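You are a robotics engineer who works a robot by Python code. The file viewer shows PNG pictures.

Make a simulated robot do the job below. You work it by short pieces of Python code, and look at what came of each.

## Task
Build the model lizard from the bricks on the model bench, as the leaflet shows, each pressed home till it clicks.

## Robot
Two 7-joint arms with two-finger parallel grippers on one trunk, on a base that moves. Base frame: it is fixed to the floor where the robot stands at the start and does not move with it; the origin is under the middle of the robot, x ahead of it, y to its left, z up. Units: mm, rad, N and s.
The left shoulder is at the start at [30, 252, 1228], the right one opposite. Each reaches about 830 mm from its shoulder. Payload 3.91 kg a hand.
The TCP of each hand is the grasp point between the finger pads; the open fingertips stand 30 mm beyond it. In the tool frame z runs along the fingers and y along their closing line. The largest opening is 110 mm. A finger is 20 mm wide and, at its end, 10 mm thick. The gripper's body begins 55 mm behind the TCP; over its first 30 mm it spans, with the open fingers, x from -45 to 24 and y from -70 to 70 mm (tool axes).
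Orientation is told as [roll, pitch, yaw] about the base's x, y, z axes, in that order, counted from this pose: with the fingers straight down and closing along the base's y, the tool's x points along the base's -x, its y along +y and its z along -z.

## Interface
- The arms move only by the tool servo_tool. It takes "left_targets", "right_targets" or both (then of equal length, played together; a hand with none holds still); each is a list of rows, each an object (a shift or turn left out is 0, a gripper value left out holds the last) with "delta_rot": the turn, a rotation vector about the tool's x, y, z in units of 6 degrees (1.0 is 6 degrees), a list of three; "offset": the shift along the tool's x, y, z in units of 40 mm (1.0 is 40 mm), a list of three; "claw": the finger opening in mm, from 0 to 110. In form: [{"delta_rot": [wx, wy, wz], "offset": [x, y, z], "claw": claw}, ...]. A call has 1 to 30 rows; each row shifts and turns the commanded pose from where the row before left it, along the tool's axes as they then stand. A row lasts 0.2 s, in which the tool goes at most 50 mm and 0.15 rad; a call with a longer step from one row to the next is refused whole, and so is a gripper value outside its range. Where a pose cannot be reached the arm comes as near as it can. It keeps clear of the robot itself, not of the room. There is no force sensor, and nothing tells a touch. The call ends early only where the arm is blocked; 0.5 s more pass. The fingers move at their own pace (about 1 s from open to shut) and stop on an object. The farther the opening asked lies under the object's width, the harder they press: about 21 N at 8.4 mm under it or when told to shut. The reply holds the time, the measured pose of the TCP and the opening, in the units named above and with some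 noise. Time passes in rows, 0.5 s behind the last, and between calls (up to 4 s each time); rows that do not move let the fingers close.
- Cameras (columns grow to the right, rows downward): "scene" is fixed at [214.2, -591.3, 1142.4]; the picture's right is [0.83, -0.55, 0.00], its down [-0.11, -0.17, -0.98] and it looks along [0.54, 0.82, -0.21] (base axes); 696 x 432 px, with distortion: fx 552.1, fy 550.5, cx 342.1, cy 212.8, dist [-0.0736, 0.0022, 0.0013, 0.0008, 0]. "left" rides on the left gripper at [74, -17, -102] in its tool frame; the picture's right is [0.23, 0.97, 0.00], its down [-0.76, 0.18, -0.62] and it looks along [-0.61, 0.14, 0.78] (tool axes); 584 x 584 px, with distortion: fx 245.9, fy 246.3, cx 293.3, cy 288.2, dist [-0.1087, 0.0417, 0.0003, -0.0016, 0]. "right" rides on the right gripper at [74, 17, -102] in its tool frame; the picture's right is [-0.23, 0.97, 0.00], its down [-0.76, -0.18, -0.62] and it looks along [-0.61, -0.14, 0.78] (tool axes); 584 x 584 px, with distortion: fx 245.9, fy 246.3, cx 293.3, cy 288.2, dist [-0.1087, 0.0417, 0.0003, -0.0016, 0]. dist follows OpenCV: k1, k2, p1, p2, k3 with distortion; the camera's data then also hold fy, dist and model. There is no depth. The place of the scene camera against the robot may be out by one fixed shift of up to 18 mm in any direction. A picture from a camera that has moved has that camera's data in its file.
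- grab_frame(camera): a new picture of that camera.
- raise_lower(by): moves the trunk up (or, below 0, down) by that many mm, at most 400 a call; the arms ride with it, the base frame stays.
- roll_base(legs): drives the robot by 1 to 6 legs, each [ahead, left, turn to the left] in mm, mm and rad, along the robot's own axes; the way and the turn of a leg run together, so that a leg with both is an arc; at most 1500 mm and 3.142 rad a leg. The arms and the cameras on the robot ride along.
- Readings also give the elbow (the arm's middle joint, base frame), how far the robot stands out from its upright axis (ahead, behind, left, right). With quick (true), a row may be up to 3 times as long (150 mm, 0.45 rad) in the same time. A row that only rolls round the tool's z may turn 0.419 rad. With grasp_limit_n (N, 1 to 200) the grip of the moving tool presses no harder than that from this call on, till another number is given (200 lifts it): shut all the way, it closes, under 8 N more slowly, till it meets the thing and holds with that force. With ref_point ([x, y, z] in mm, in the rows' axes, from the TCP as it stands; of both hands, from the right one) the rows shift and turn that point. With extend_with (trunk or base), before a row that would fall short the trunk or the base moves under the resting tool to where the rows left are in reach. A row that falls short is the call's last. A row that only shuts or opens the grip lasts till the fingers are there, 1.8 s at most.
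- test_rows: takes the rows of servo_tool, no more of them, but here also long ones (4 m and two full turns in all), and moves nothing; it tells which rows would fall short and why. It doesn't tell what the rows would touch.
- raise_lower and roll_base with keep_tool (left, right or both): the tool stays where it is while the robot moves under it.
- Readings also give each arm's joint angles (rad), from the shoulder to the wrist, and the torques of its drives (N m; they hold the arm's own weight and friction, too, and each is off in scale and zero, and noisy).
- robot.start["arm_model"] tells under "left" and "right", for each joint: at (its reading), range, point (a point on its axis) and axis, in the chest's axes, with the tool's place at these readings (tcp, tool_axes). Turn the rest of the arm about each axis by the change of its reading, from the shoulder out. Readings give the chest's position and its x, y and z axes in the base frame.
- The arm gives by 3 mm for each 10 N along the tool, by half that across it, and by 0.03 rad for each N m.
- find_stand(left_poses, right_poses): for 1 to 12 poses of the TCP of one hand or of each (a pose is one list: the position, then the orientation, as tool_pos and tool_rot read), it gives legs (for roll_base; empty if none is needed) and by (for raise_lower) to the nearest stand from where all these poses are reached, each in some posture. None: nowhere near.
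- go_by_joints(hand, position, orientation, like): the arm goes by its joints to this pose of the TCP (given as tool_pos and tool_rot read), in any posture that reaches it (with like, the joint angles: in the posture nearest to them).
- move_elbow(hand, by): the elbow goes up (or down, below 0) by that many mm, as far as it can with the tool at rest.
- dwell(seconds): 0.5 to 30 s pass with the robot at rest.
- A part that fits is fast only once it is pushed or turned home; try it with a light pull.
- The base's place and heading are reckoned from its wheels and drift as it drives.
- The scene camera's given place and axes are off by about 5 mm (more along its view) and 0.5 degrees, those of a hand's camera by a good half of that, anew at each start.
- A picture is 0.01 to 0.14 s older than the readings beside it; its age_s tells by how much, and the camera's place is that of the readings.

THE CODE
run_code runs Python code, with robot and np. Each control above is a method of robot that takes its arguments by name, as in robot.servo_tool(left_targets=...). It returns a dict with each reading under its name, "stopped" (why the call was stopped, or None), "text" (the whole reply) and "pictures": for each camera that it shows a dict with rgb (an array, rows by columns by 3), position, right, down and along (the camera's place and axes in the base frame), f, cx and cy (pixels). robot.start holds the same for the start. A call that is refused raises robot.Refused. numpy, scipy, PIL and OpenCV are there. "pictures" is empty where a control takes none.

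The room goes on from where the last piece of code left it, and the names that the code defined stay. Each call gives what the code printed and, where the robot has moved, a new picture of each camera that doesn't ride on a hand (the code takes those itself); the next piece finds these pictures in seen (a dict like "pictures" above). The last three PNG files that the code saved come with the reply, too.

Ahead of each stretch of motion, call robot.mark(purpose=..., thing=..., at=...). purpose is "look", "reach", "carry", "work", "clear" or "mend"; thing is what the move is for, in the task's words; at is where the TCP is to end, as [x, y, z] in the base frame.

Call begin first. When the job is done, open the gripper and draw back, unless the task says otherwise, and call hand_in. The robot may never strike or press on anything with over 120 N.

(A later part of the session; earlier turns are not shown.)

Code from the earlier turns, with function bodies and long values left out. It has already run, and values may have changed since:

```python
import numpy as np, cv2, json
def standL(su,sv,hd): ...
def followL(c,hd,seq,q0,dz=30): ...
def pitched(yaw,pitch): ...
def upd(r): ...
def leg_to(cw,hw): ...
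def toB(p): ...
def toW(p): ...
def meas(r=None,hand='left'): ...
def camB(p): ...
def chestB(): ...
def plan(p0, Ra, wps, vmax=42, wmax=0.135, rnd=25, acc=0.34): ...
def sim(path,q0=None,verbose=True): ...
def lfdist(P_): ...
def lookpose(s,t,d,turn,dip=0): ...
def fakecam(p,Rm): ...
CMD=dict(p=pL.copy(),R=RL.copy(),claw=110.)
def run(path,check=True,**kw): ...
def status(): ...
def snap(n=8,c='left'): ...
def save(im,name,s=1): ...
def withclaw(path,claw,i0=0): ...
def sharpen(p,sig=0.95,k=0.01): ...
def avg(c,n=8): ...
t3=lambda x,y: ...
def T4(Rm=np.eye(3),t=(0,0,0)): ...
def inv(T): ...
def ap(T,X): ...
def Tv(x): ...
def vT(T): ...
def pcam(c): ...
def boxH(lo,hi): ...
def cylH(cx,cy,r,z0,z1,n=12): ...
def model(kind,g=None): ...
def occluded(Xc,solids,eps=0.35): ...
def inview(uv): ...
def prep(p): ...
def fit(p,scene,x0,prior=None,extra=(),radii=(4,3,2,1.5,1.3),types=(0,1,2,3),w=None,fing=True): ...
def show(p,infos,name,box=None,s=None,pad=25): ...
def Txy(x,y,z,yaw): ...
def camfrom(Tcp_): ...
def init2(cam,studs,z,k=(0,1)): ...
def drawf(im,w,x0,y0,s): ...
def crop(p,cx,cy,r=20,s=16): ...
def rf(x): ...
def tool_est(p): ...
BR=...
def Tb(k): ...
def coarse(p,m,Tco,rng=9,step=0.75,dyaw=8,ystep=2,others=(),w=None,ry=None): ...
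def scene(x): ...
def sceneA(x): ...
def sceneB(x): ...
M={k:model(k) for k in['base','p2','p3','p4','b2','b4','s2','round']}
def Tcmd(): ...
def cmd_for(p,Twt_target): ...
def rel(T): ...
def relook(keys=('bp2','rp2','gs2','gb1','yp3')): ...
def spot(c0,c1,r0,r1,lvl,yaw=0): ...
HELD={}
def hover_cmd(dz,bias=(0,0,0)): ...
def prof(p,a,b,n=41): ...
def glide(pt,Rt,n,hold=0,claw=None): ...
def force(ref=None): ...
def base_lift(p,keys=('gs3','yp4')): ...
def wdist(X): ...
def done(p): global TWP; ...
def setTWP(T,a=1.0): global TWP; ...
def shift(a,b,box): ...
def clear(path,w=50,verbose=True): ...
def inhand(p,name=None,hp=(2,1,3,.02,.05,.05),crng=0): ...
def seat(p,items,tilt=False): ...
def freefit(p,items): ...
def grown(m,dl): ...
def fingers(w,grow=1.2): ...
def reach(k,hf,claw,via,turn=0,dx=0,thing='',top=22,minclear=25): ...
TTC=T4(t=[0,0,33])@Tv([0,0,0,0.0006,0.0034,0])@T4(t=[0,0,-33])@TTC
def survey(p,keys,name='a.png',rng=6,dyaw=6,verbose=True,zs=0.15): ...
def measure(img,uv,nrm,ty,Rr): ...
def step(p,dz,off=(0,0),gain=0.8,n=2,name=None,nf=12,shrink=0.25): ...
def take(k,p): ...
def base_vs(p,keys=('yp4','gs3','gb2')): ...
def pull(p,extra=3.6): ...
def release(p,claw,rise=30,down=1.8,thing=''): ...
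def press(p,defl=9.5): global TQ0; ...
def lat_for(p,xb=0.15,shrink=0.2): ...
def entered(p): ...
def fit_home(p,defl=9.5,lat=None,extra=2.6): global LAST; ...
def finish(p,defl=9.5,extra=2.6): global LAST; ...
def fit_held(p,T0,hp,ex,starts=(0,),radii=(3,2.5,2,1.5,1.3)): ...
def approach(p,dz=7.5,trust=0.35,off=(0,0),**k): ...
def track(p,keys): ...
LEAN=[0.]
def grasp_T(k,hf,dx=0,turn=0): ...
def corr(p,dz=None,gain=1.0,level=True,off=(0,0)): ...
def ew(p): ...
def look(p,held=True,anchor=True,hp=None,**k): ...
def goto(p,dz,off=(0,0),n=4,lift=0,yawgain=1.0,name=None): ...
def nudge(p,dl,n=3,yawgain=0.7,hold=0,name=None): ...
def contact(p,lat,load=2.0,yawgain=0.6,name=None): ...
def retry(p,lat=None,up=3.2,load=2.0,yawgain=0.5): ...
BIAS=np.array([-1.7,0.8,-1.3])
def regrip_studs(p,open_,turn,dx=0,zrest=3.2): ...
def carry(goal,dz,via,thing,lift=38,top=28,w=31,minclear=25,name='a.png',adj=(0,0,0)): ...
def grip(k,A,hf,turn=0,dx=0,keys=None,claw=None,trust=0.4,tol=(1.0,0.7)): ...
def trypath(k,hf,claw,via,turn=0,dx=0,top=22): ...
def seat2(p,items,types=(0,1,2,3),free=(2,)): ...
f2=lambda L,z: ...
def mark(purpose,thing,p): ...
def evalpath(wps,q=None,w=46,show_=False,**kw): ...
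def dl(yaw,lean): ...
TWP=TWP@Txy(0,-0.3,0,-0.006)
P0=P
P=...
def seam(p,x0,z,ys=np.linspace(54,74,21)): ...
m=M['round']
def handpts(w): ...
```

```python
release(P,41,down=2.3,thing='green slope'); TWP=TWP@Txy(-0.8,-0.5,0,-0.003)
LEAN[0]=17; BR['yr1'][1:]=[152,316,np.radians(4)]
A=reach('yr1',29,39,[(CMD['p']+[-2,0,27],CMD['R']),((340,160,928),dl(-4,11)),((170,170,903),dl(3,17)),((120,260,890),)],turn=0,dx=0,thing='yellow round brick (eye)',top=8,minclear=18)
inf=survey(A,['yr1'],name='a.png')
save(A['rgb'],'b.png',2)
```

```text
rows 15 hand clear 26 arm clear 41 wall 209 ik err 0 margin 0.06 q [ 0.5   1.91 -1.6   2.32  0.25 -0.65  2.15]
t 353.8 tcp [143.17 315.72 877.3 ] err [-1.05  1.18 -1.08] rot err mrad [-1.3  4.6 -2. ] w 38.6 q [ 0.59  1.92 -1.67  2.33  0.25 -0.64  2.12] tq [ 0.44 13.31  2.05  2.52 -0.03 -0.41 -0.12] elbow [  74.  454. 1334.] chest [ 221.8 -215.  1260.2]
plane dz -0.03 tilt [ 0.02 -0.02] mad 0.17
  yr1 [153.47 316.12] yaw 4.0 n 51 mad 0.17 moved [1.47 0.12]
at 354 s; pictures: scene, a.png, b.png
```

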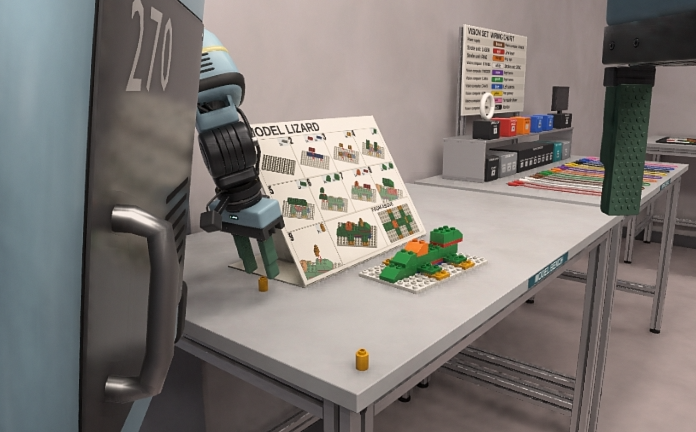

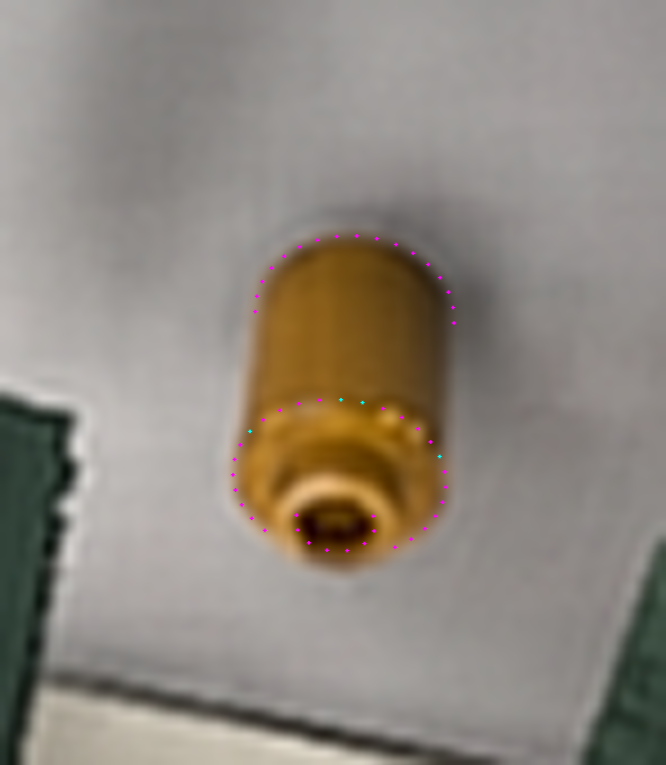

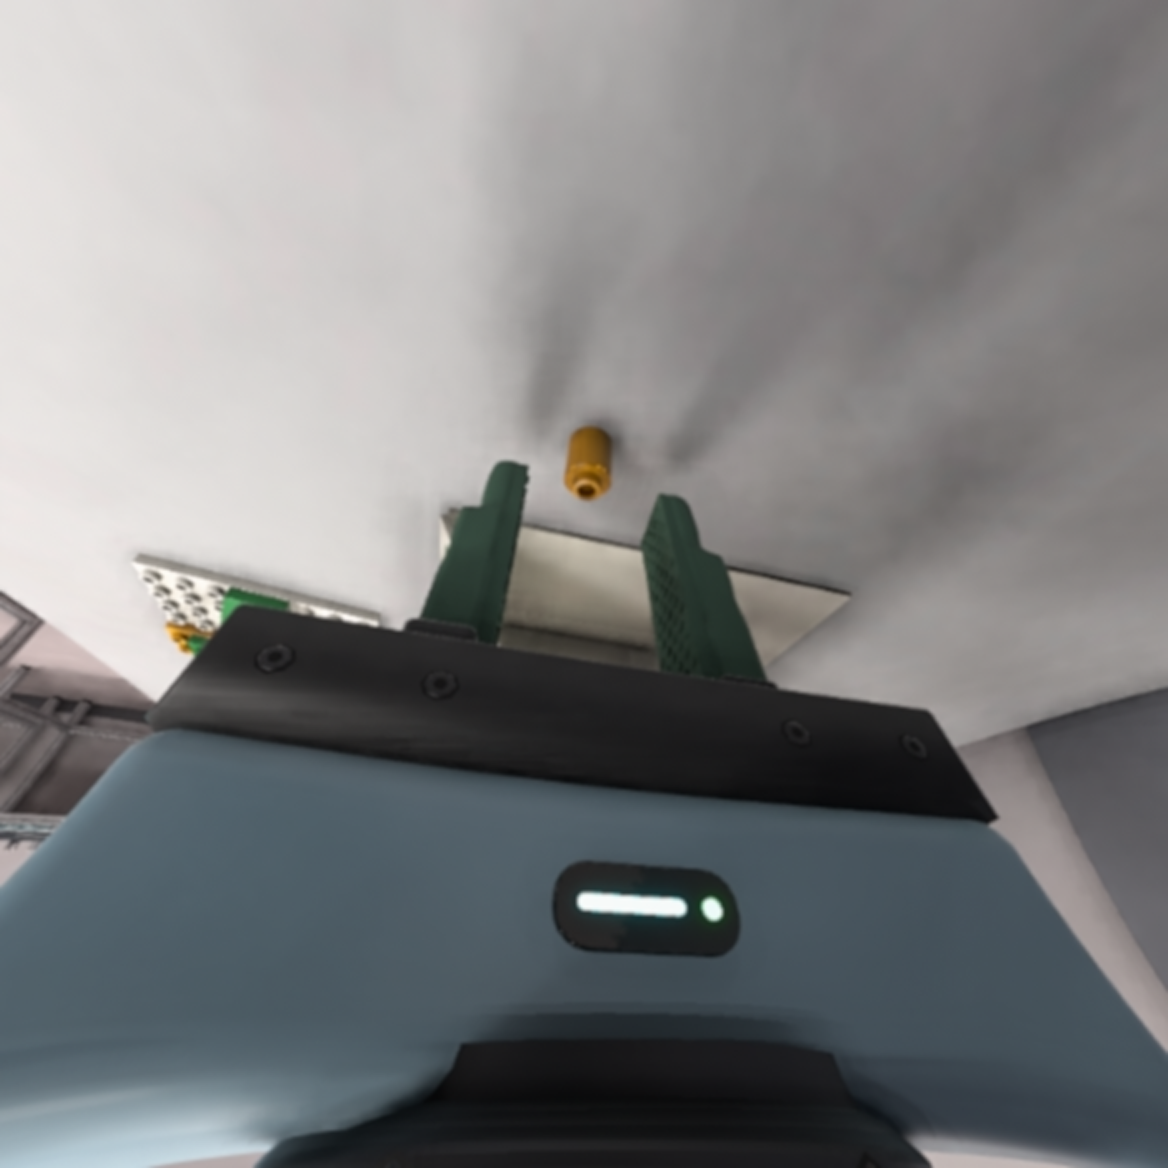

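```python
A3=grip('yr1',A,9.5,turn=0,dx=-1.5,keys=['yr1'],claw=26,trust=0.3,tol=(1.5,1.2)); status()
save(A3['rgb'][170:310,220:370],'a.png',6); print(inv(HELD['T'])[:3,3])
try:
    Q=look(dict(A3),held=False,name='b.png',box=(20,230,220,400),rng=4.5); print(Q['inf']['sd'])
except Exception as e: print(e)
```

```text
before closing, off by [-1.93  1.35 -0.98]
w 14.7
plane dz 0.00 tilt [0.   0.01] mad 0.21
  yr1 [152.81 314.93] yaw 4.0 n 28 mad 0.21 moved [-0.58 -0.82]
brick in tool [ -4.61   0.32 -41.96  -3.3  300.11  -4.31]
t 356.1 tcp [144.65 313.46 858.8 ] err [-1.01 -2.04 -0.01] rot err mrad [-0.2  0.2  3.1] w 14.7 q [ 0.6   1.86 -1.69  2.28  0.22 -0.67  2.15] tq [ 0.64 13.57  1.59  2.34 -0.1  -0.28 -0.12] elbow [  86.  450. 1314.] chest [ 221.6 -215.1 1260.2]
[-8.   -0.47 41.45]
OpenCV(4.12.0) /io/opencv/modules/imgproc/src/imgwarp.cpp:1703: error: (-215:Assertion failed) !_map1.empty() in function 'remap'
at 356 s; pictures: scene, a.png
```

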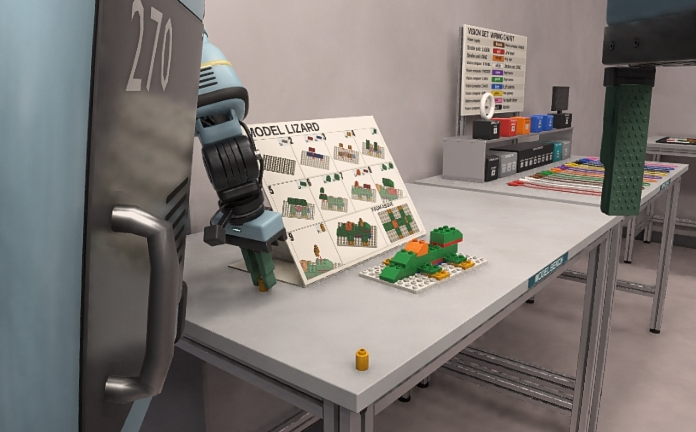

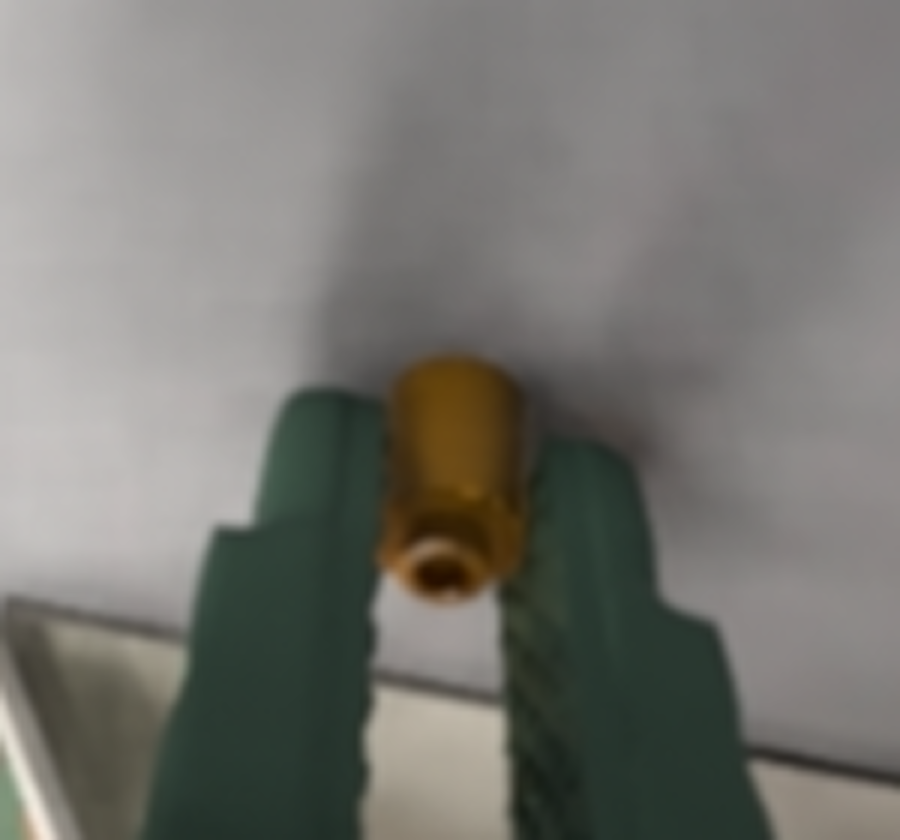

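```python
inf=survey(A3,['yr1'],rng=1,name=None); show(A3,[inf],'b.png',box=(270,215,320,280),s=16)
R1=CMD['R']
P=carry(spot(10,10,3,3,9,0),11.5,[((122,262,895),R1),((172,170,915),R1),((340,150,950),)],'yellow round brick (eye)',w=15,lift=22,top=17,adj=(-1.2,0,0),minclear=15)
```

```text
plane dz 0.00 tilt [0.   0.01] mad 0.21
  yr1 [152.81 314.93] yaw 4.0 n 28 mad 0.21 moved [0. 0.]
rows 18 hand clear 26 arm clear 39 wall 206 ik err 0 margin 0.05 q [ 0.99  1.26 -1.03  1.31  1.2  -1.14  0.76]
base n 1168 mad 0.20 | tool [161.39  54.44 110.45] | vis-cmd [ 0.79 -0.41 -1.4 ] | base by readings [ 0.17 -0.33  1.48 -2.94  1.36 -2.7 ]
held n 26 mad 0.35 grow 0.13 w 14.7 slip [-0.04  0.02 -0.02 -0.08 -0.36 -0.  ] 
   BRICK vs GOAL [ 1.45 -0.93 11.4   3.2  -2.81  1.13]
offset u,v [ 1.36 -1.06]
t 360.0 tcp [460.96 148.48 935.7 ] err [ 1.27 -1.13  0.05] rot err mrad [ 0.2 -0.9 -2.6] w 14.7 q [ 0.99  1.25 -1.06  1.29  1.2  -1.13  0.75] tq [10.95 11.36  7.37  1.5  -0.1   0.12 -0.16] elbow [ 170.  341. 1187.] chest [ 219.5 -213.4 1261.5]
at 360 s; pictures: scene, b.png, a.png
```

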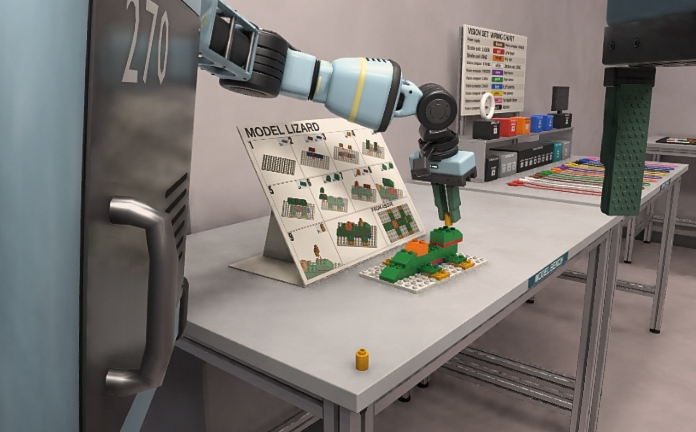

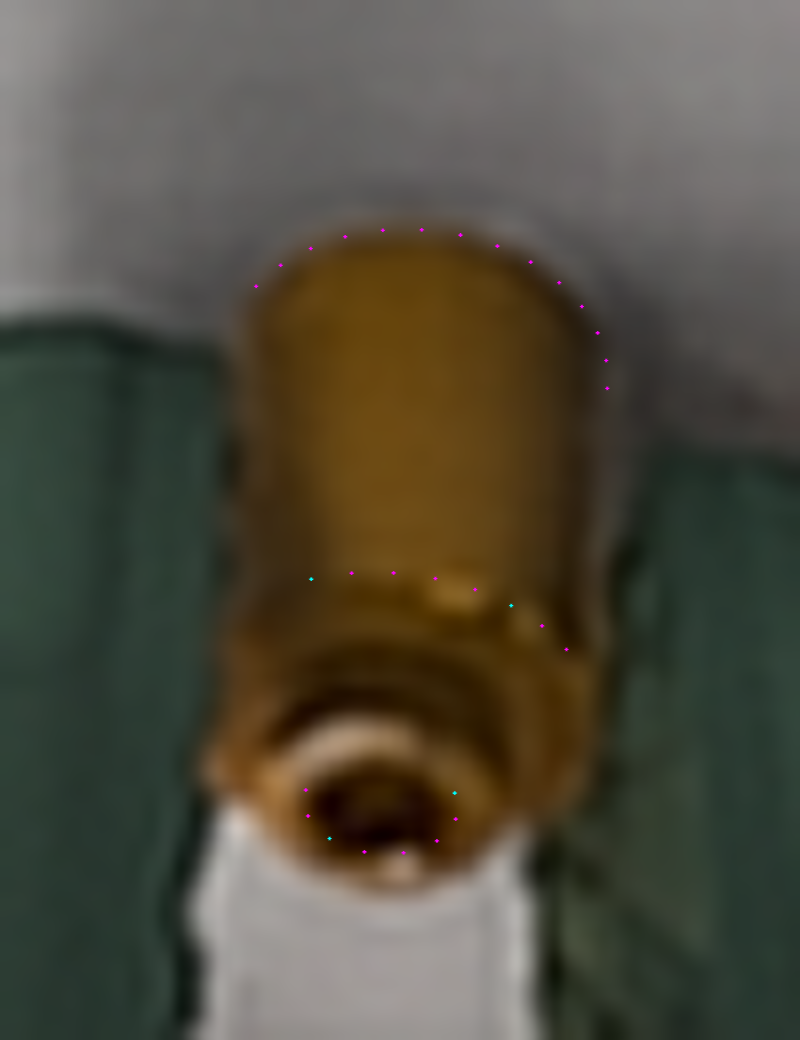

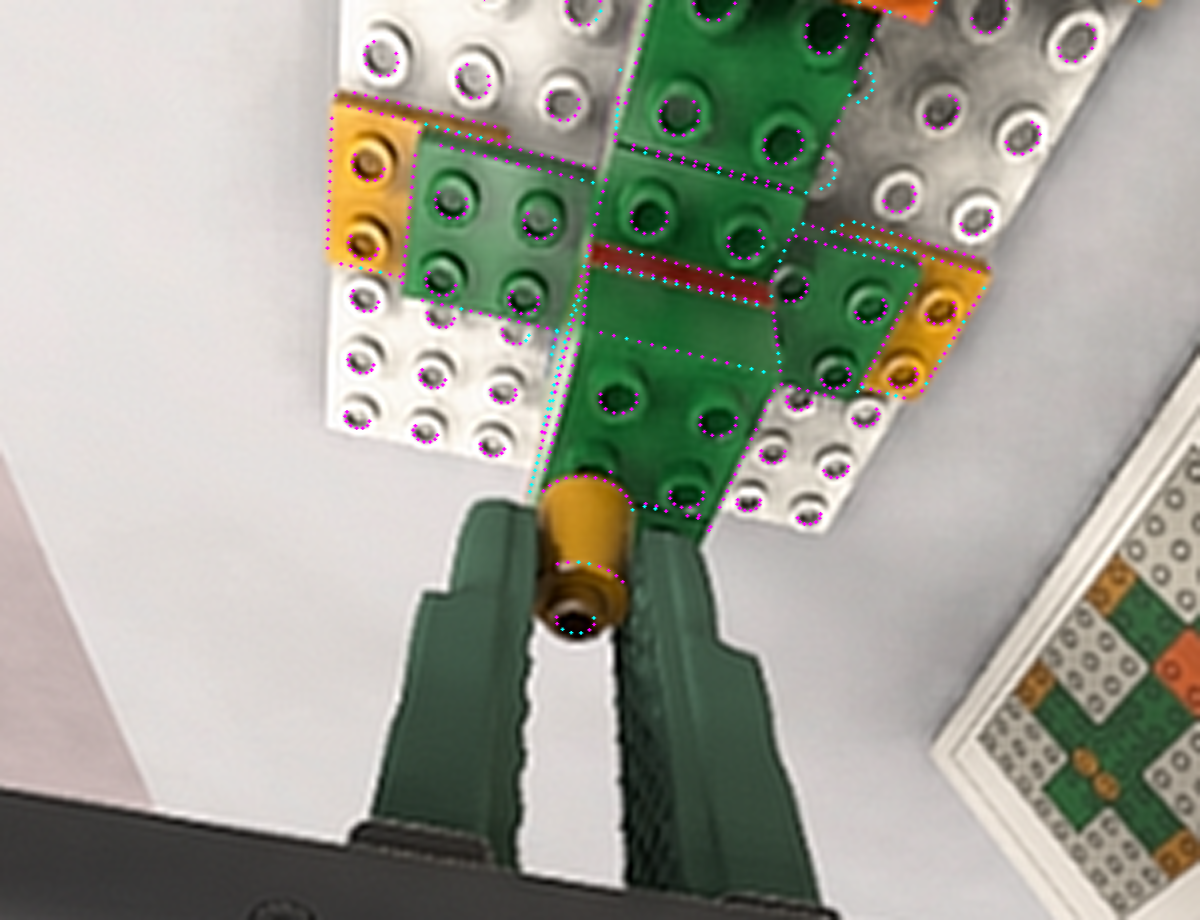

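```python
P=nudge(P,[-0.15,0.25,-6.5],6,yawgain=0.0); status()
```

```text
cmd [-0.15  0.25 -6.5 ] -> offset u,v [ 1.27 -2.04] z 5.60 rot [ 2.93 -4.66  1.56] vis-cmd [ 0.78 -1.62 -0.71]
t 361.6 tcp [459.87 147.68 929.8 ] err [ 0.32 -2.19  0.65] rot err mrad [ 0.2 -0.9 -2.6] w 14.7 q [ 0.98  1.24 -1.06  1.28  1.2  -1.12  0.76] tq [11.   11.77  6.98  1.37 -0.18  0.04 -0.11] elbow [ 171.  339. 1187.] chest [ 219.5 -213.4 1261.5]
at 362 s; pictures: scene
```

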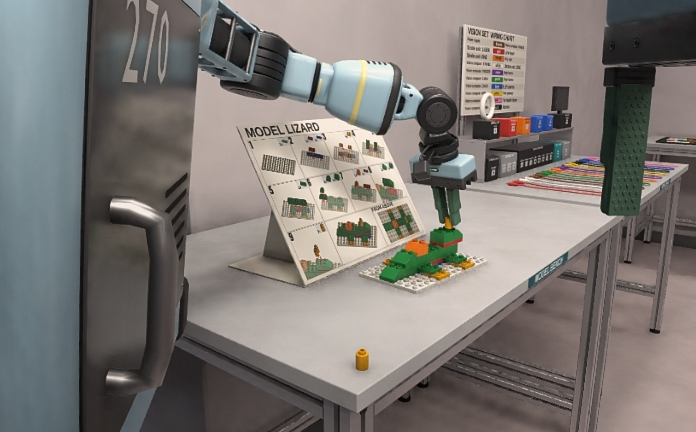

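```python
P=nudge(P,[-0.2,0.7,-0.2],3,yawgain=0.0); status()
```

```text
cmd [-0.2  0.7 -0.2] -> offset u,v [ 1.07 -0.39] z 5.55 rot [ 2.85 -3.77  1.23] vis-cmd [ 0.82 -0.67 -0.55]
t 362.4 tcp [459.91 149.45 929.1 ] err [ 0.56 -1.12  0.15] rot err mrad [ 0.2 -0.9 -2.6] w 14.7 q [ 0.98  1.24 -1.06  1.29  1.2  -1.12  0.76] tq [10.94 11.55  6.86  1.7  -0.24  0.11 -0.1 ] elbow [ 169.  343. 1184.] chest [ 219.4 -213.3 1261.5]
at 362 s; pictures: scene
```

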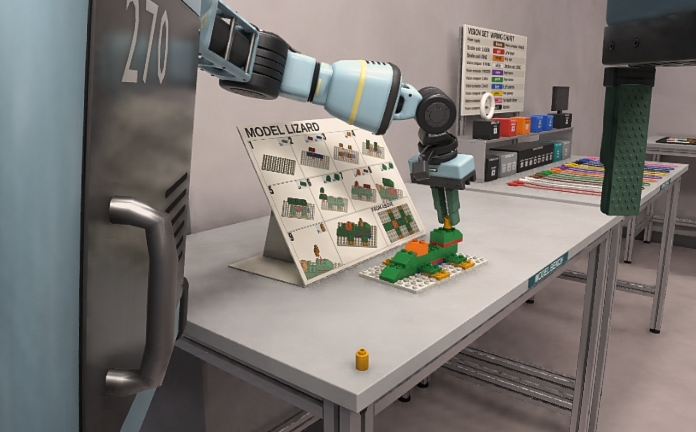

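```python
P0=P; P=contact(P,np.array([-0.3,0.2]),load=1.5,yawgain=0.0); status(); save(P['rgb'][170:310,220:370],'a.png',6)
```

```text
contact: lat [-0.3  0.2] -> offset u,v [-0.27 -0.79] z 2.97 rot [ 3.26 -4.83  1.87] vis-cmd [-0.28 -1.29  0.9 ]
t 363.2 tcp [459.73 148.24 926.3 ] err [ 0.69 -2.52  1.4 ] rot err mrad [ 0.  -2.9 -2.6] w 14.7 q [ 0.97  1.24 -1.06  1.29  1.2  -1.11  0.76] tq [ 9.67  9.92  6.31  0.81 -0.13  0.02 -0.07] elbow [ 170.  340. 1181.] chest [ 219.3 -213.4 1261.5]
at 363 s; pictures: scene, a.png
```

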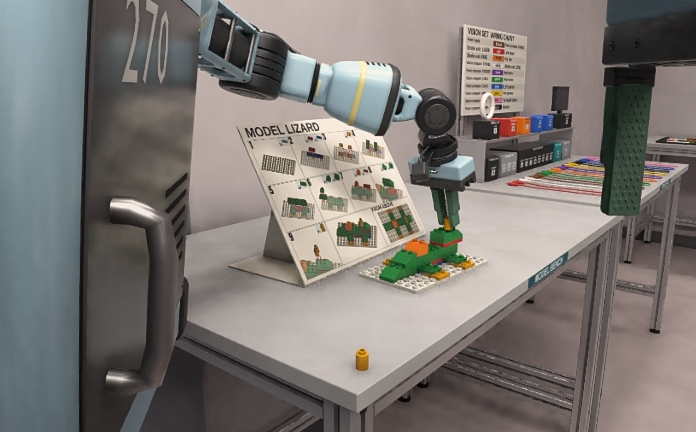

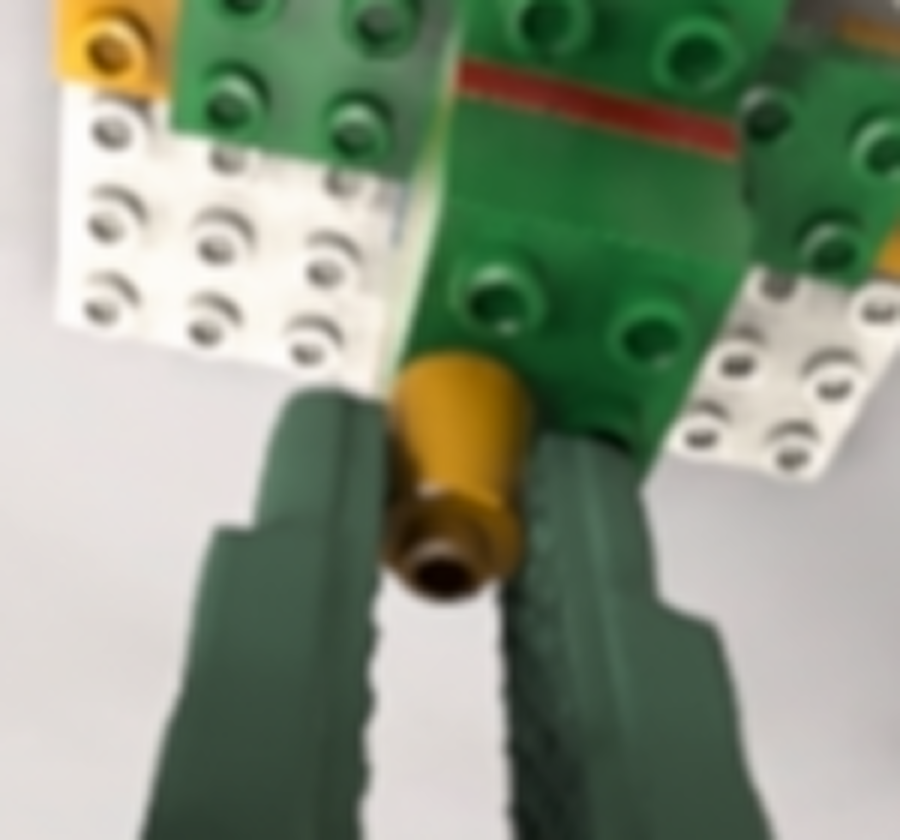

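```python
P1=P; P=retry(P,lat=[1.0,0.8],up=2.4,load=1.5,yawgain=0.0); status(); print(P['Tpt'][:3,3],P1['Tpt'][:3,3]); save(P['rgb'][170:310,220:370],'a.png',6)
```

```text
retry: lat [1.  0.8] -> offset u,v [1.34 0.88] z 2.89 rot [ 2.7  -4.14  1.4 ] vis-cmd [ 0.36 -0.39  1.13]
t 364.8 tcp [461.54 150.61 926.  ] err [ 1.49 -0.96  1.4 ] rot err mrad [ 0.2 -0.9 -2.6] w 14.7 q [ 0.97  1.24 -1.05  1.27  1.2  -1.11  0.75] tq [10.8  10.52  6.33  1.01 -0.25  0.11 -0.08] elbow [ 170.  339. 1181.] chest [ 218.4 -214.2 1261.8]
[161.13  56.4  101.94] [159.66  54.56 102.  ]
at 365 s; pictures: scene, a.png
```

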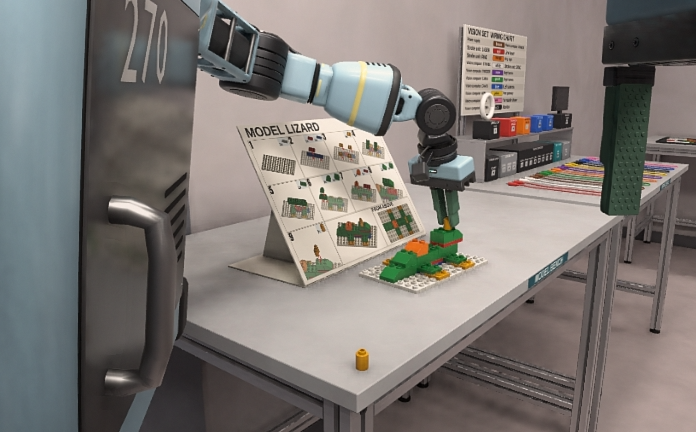

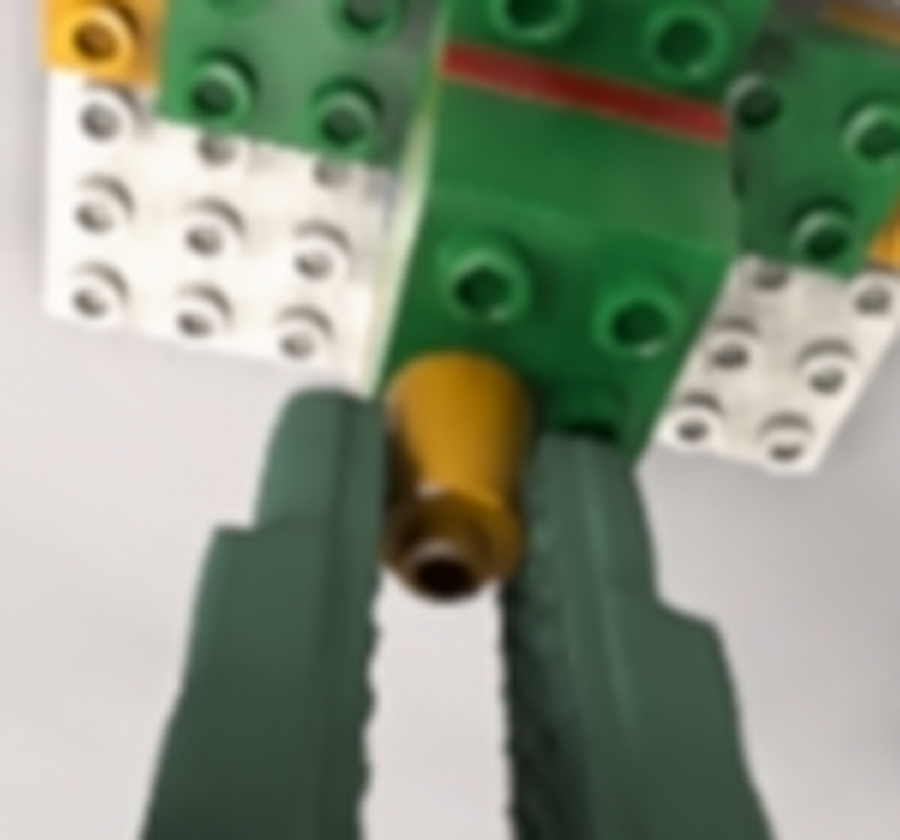

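```python
cam=(inv(HELD['T0'])@TTC)[:3,3]; los=cam-np.array([-5,0,8.]); los=los/los[2]; print(los)
HELD['T0']=HELD['T0']@T4(t=los*1.05); P=look(P,name=None,verbose=False); print(ew(P),P['e'])
P1=P; P=retry(P,lat=-ew(P)*[0.8,0.7],up=2.2,load=1.5,yawgain=0.0); status(); print(P['Tpt'][:3,3],P1['Tpt'][:3,3]); save(P['rgb'][170:310,220:370],'a.png',6)
```

```text
[-0.96 -0.17  1.  ]
[0.32 0.79] [ 0.25  0.82  3.94  2.77 -4.34  1.4 ]
retry: lat [-0.26 -0.55] -> offset u,v [-0.58 -0.02] z 3.90 rot [ 2.98 -5.46  1.4 ] vis-cmd [-0.32 -0.67  1.16]
t 366.4 tcp [461.68 149.72 926.9 ] err [ 1.89 -1.29  2.36] rot err mrad [ 0.  -2.9 -2.6] w 14.7 q [ 0.97  1.24 -1.05  1.28  1.2  -1.11  0.76] tq [10.24 11.03  6.29  1.5  -0.1  -0.02 -0.11] elbow [ 169.  342. 1178.] chest [ 218.9 -214.2 1261.8]
[160.27  55.48 101.9 ] [161.13  56.4  101.94]
at 366 s; pictures: scene, a.png
```

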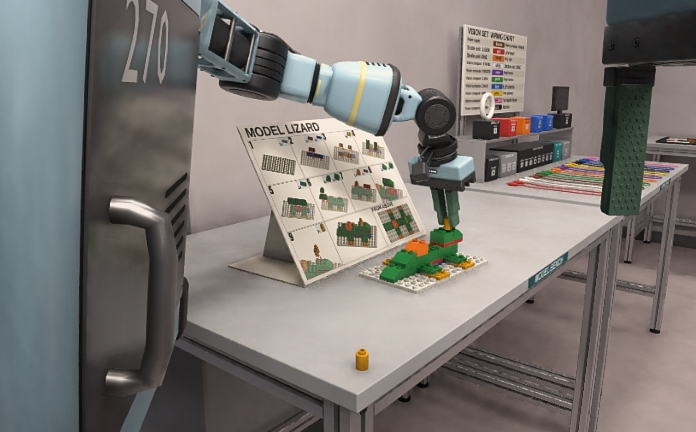

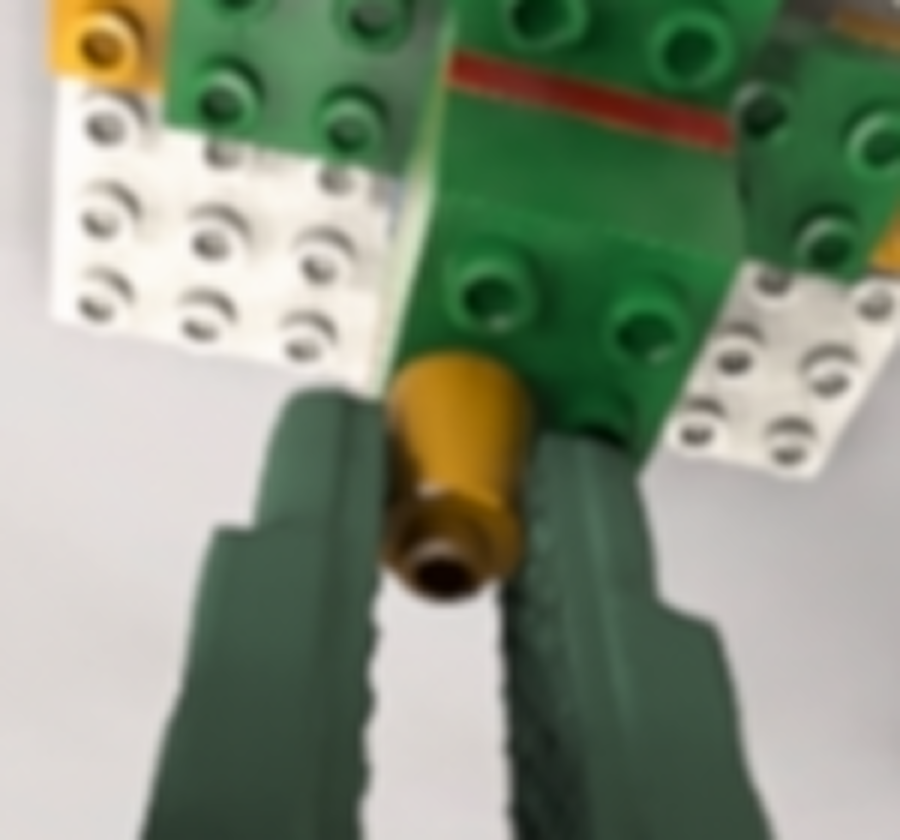

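```python
def slide(p,lat,ease=1.3,back=0.3):
    c=CMD['p'].copy(); R_=CMD['R']; lat=np.r_[lat,0]; mark('work',HELD['thing'],c+lat+BIAS)
    run([(c+lat*a+[0,0,z],R_,None) for a,z in[(0,ease),(0.35,ease),(0.7,ease),(1,ease*0.8),(1,-back)]]); p2=look(snap(16),name=None,verbose=False)
    print('slide',lat,'-> offset',ew(p2),'z %.2f'%p2['e'][2],'tool',p2['Tpt'][:3,3],'vis-cmd',p2['Twt'][:3,3]-p2['cmd']); return p2
P1=P; P=slide(P,[0.7,0.3]); status()
```

```text
slide [0.7 0.3 0. ] -> offset [ 0.32 -0.22] z 2.93 tool [161.23  55.43 100.93] vis-cmd [-0.07 -1.11  0.5 ]
t 367.8 tcp [462.11 150.11 924.6 ] err [ 1.62 -1.2   0.36] rot err mrad [ 0.2 -0.9 -2.6] w 14.7 q [ 0.97  1.24 -1.05  1.27  1.2  -1.11  0.75] tq [10.18 11.26  6.22  1.53 -0.14 -0.07 -0.08] elbow [ 170.  339. 1182.] chest [ 218.9 -214.2 1261.8]
at 368 s; pictures: scene
```

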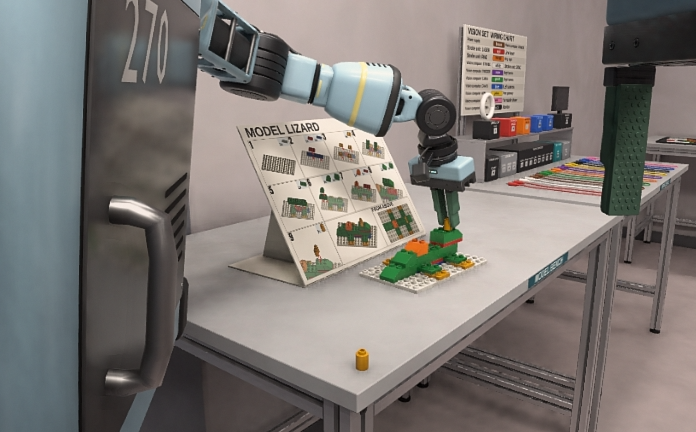

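```python
P0=P; P=press(P,9.0); status(); save(P['rgb'][170:310,220:370],'a.png',6)
for t in (0,1,2): seat2(P,[('yr1','round',HELD['goal'])],types=(t,))
```

```text
press: tool [161.02  55.52  97.56] dropped 3.37 vis-cmd [-0.28 -1.    8.57] F 14.9 w 14.7 brick [  0.45  -0.18  -0.36   0.08 -11.32  -0.01]
  seat yr1 dz 1.21 tilt [ 0. -0.] sd 0.08 n 22 mad 0.27
t 368.8 tcp [460.82 150.   921.9 ] err [ 0.33 -1.31  9.1 ] rot err mrad [-3.4 -8.6  2.5] w 14.7 q [ 0.96  1.23 -1.05  1.26  1.19 -1.1   0.75] tq [ 4.13  6.16  1.33  0.53  0.29 -0.43 -0.12] elbow [ 171.  337. 1179.] chest [ 217.3 -215.  1262.3]
   yr1 (0,) [ 0.   -0.    1.33] sd [0.   0.   0.13] n 8 mad 0.29
   yr1 (1,) [ 0.   -0.   -0.27] sd [0.  0.  0.1] n 9 mad 0.12
   yr1 (2,) not seen
at 369 s; pictures: scene, a.png
```

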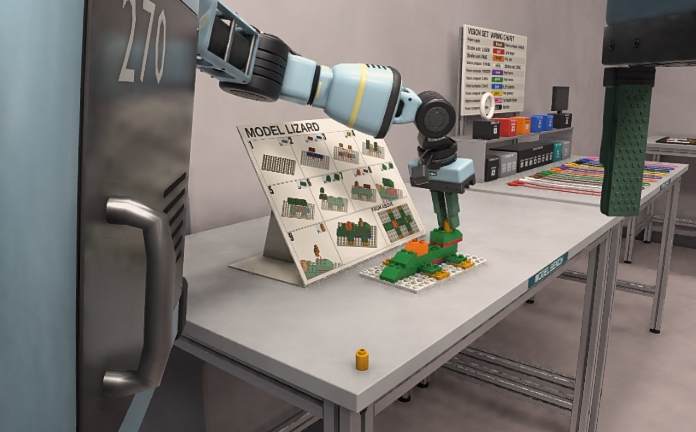

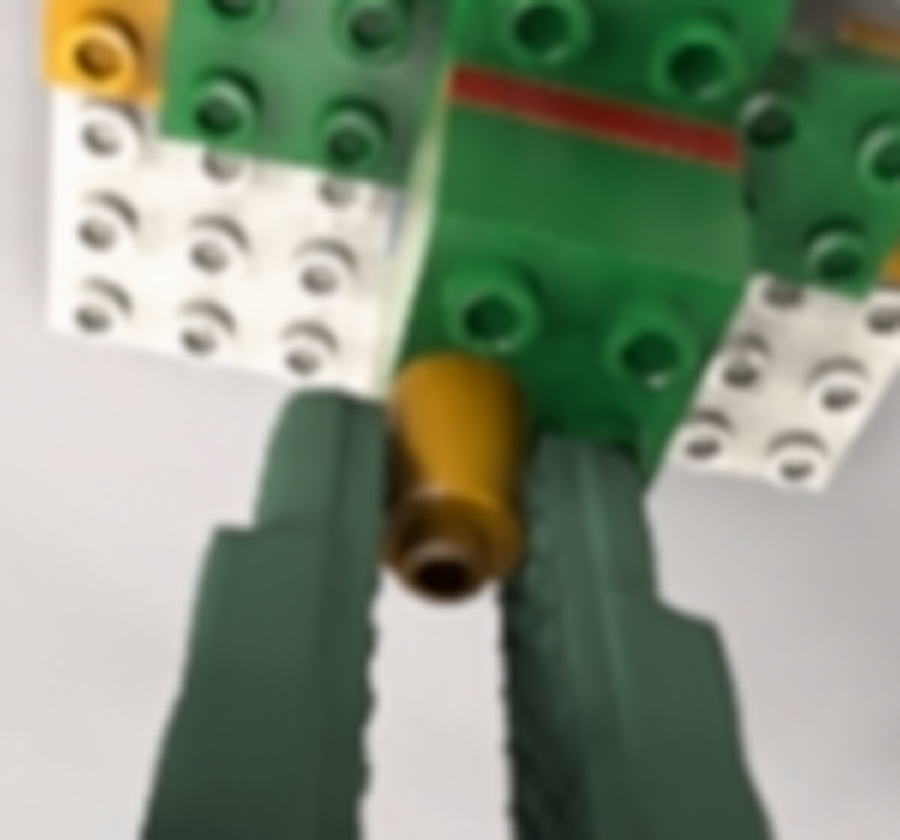

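```python
Pp=P; P=pull(P,2.9); status(); print(P['Twt'][:3,3]-P['cmd'], 'press base',rel(inv(TWP)@Pp['TWP']),'before',rel(inv(TWP)@P0['TWP'])); save(P['rgb'][170:310,220:370],'a.png',6)
```

```text
pull: hand moved against base [ 0.66 -0.03  0.25] base by readings [ 2.69 -0.19  1.33 -2.1  -8.4   0.71] brick [ 0.    0.05  0.13  2.68 16.05 -2.19] F -5.2
t 370.0 tcp [462.87 150.18 923.2 ] err [ 2.38 -1.13 -1.06] rot err mrad [ 0.  -2.9 -3.6] w 14.7 q [ 0.96  1.24 -1.04  1.27  1.2  -1.11  0.75] tq [12.62 12.35  8.01  1.53 -0.17  0.   -0.16] elbow [ 171.  337. 1182.] chest [ 219.2 -216.  1261.7]
[ 0.38 -1.1  -2.65] press base [ 0.96 -1.04  0.89 -1.81  1.69  2.45] before [ 0.98 -0.74  0.81 -1.91  1.53  0.92]
at 370 s; pictures: scene, a.png
```

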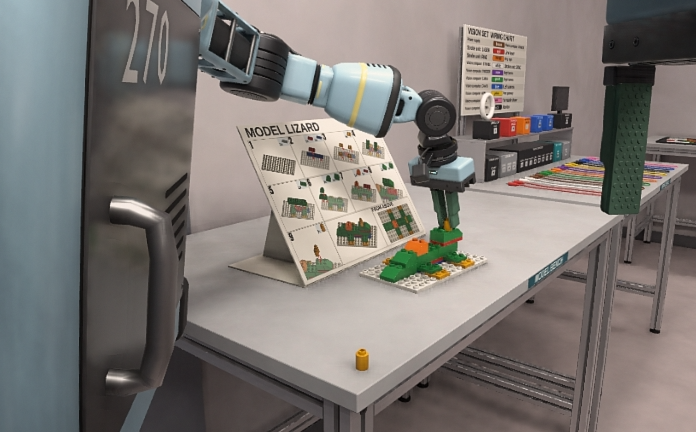

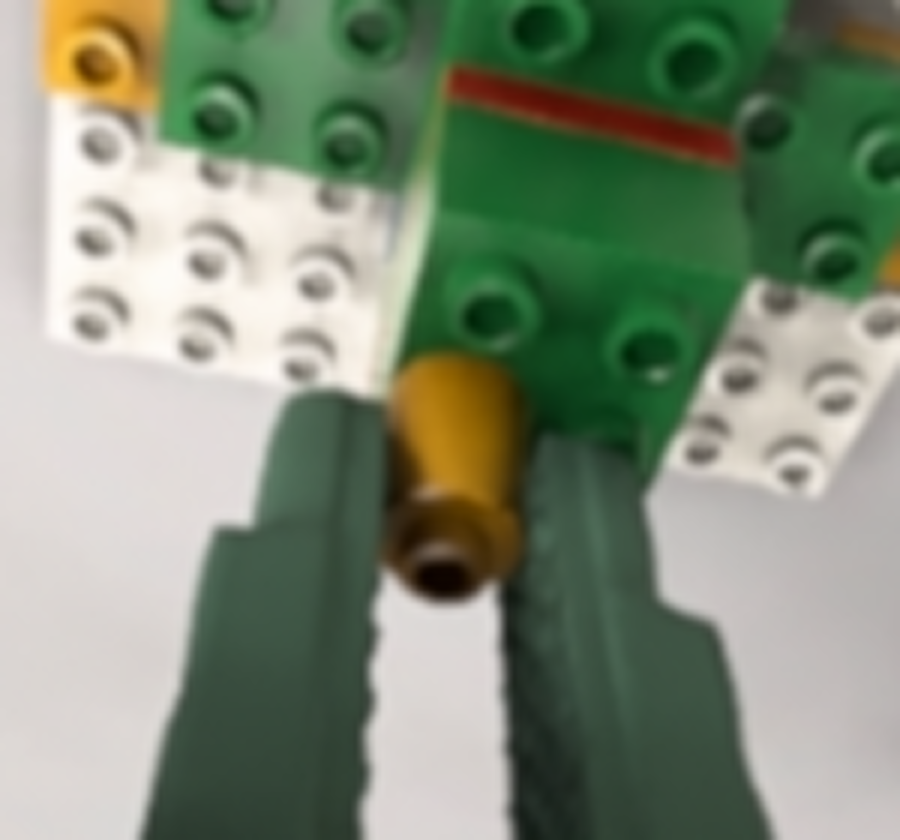

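```python
release(P,25,down=1.5,thing='yellow round brick (eye)'); TWP=TWP@Txy(0.3,0,0,0)
LEAN[0]=0; BR['yr2'][1:]=[45,28.5,np.radians(-92)]
A=reach('yr2',29,30,[(CMD['p']+[-6,0,26],CMD['R']),((340,95,930),dl(-30,11))],turn=0,dx=0,thing='yellow round brick (eye)',top=12)
inf=survey(A,['yr2'],name='a.png')
save(A['rgb'],'b.png',2)
```

```text
rows 15 hand clear 120 arm clear 42 wall 285 ik err 0 margin 0.16 q [ 0.81  1.08 -1.33  2.35  0.9  -1.46  0.42]
t 374.3 tcp [ 47.07  23.82 881.3 ] err [ 0.37 -3.88  1.5 ] rot err mrad [-5.   1.2  0.8] w 29.6 q [ 0.82  1.06 -1.32  2.35  0.9  -1.48  0.43] tq [ 7.66  6.15  4.68  4.86  0.09 -0.13 -0.11] elbow [ 161.  306. 1117.] chest [ 220.5 -214.6 1260.6]
plane dz 0.01 tilt [ 0.05 -0.03] mad 0.26
  yr2 [45.33 27.63] yaw -92.0 n 58 mad 0.26 moved [ 0.33 -0.87]
at 374 s; pictures: scene, a.png, b.png
```

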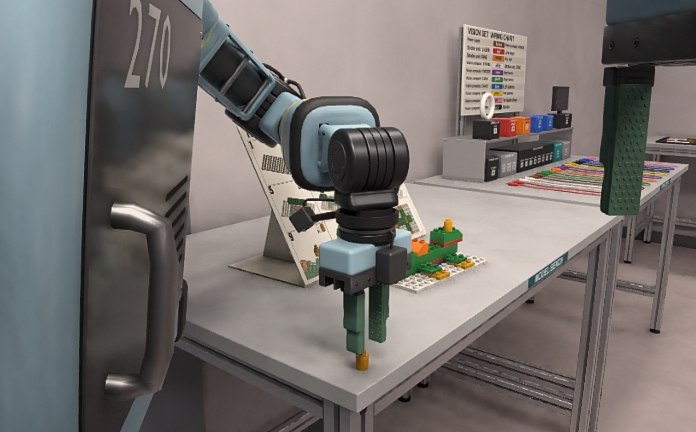

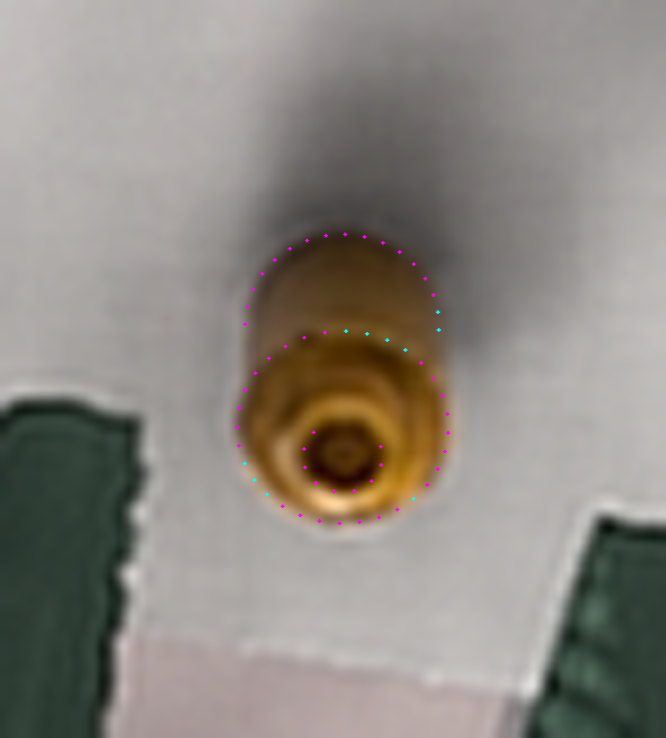

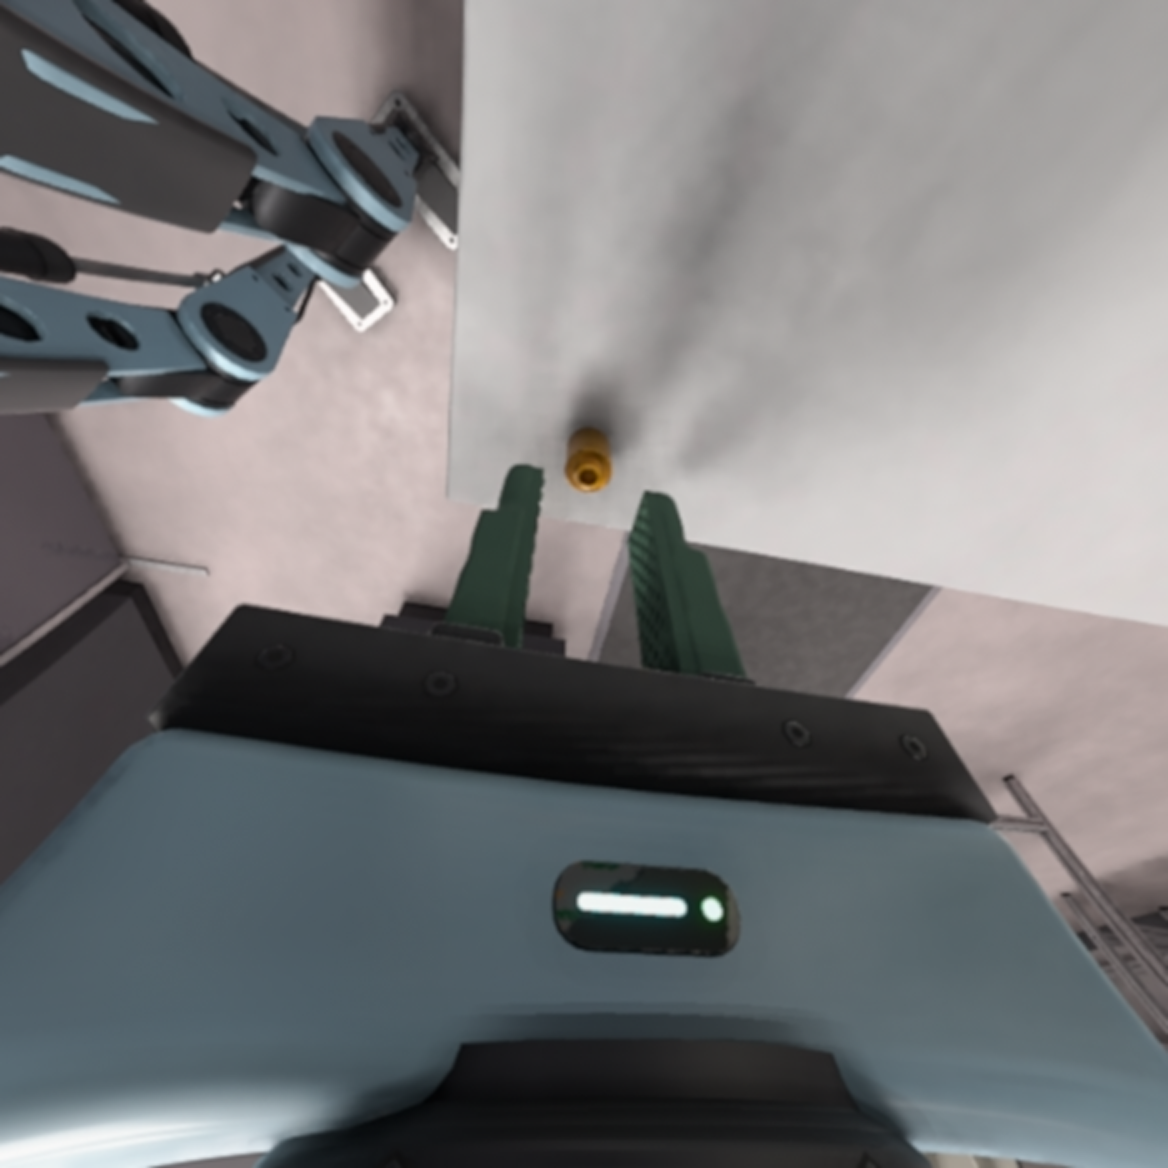

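```python
T=grasp_T('yr2',9,1,0); print(evalpath([(T[:3,3]-BIAS,T[:3,:3])],w=26))
A3=grip('yr2',A,9.0,turn=0,dx=1.0,keys=['yr2'],claw=26,trust=0.3,tol=(1.5,1.3)); status(); print(inv(HELD['T'])[:3,3])
inf=survey(A3,['yr2'],rng=1,name=None); show(A3,[inf],'a.png',box=(270,215,320,280),s=14)
```

```text
(2, array([ 44.7 , 216.5 , 163.1 ,   0.18,  -0.03, 349.97]), array([ 157.,  310., 1112.]), array([ 0.79,  1.06, -1.34,  2.31,  0.85, -1.43,  0.41]))
before closing, off by [-1.5   2.22  0.3 ]
w 14.9
plane dz -0.02 tilt [ 0.02 -0.01] mad 0.28
  yr2 [45.99 27.8 ] yaw -92.0 n 27 mad 0.28 moved [0.01 0.34]
brick in tool [  0.53   0.29 -40.88   6.74  -3.04  -3.02]
t 376.6 tcp [ 45.62  28.16 857.6 ] err [-0.09 -2.75 -0.48] rot err mrad [0.2 6.9 3.8] w 14.9 q [ 0.81  1.06 -1.37  2.3   0.86 -1.42  0.41] tq [ 8.34  5.44  4.43  4.83  0.03 -0.22 -0.12] elbow [ 156.  312. 1116.] chest [ 219.7 -214.2 1261.3]
[-0.4  -0.02 40.88]
plane dz -0.02 tilt [ 0.02 -0.01] mad 0.28
  yr2 [45.99 27.8 ] yaw -92.0 n 27 mad 0.28 moved [ 0. -0.]
at 377 s; pictures: scene, a.png
```

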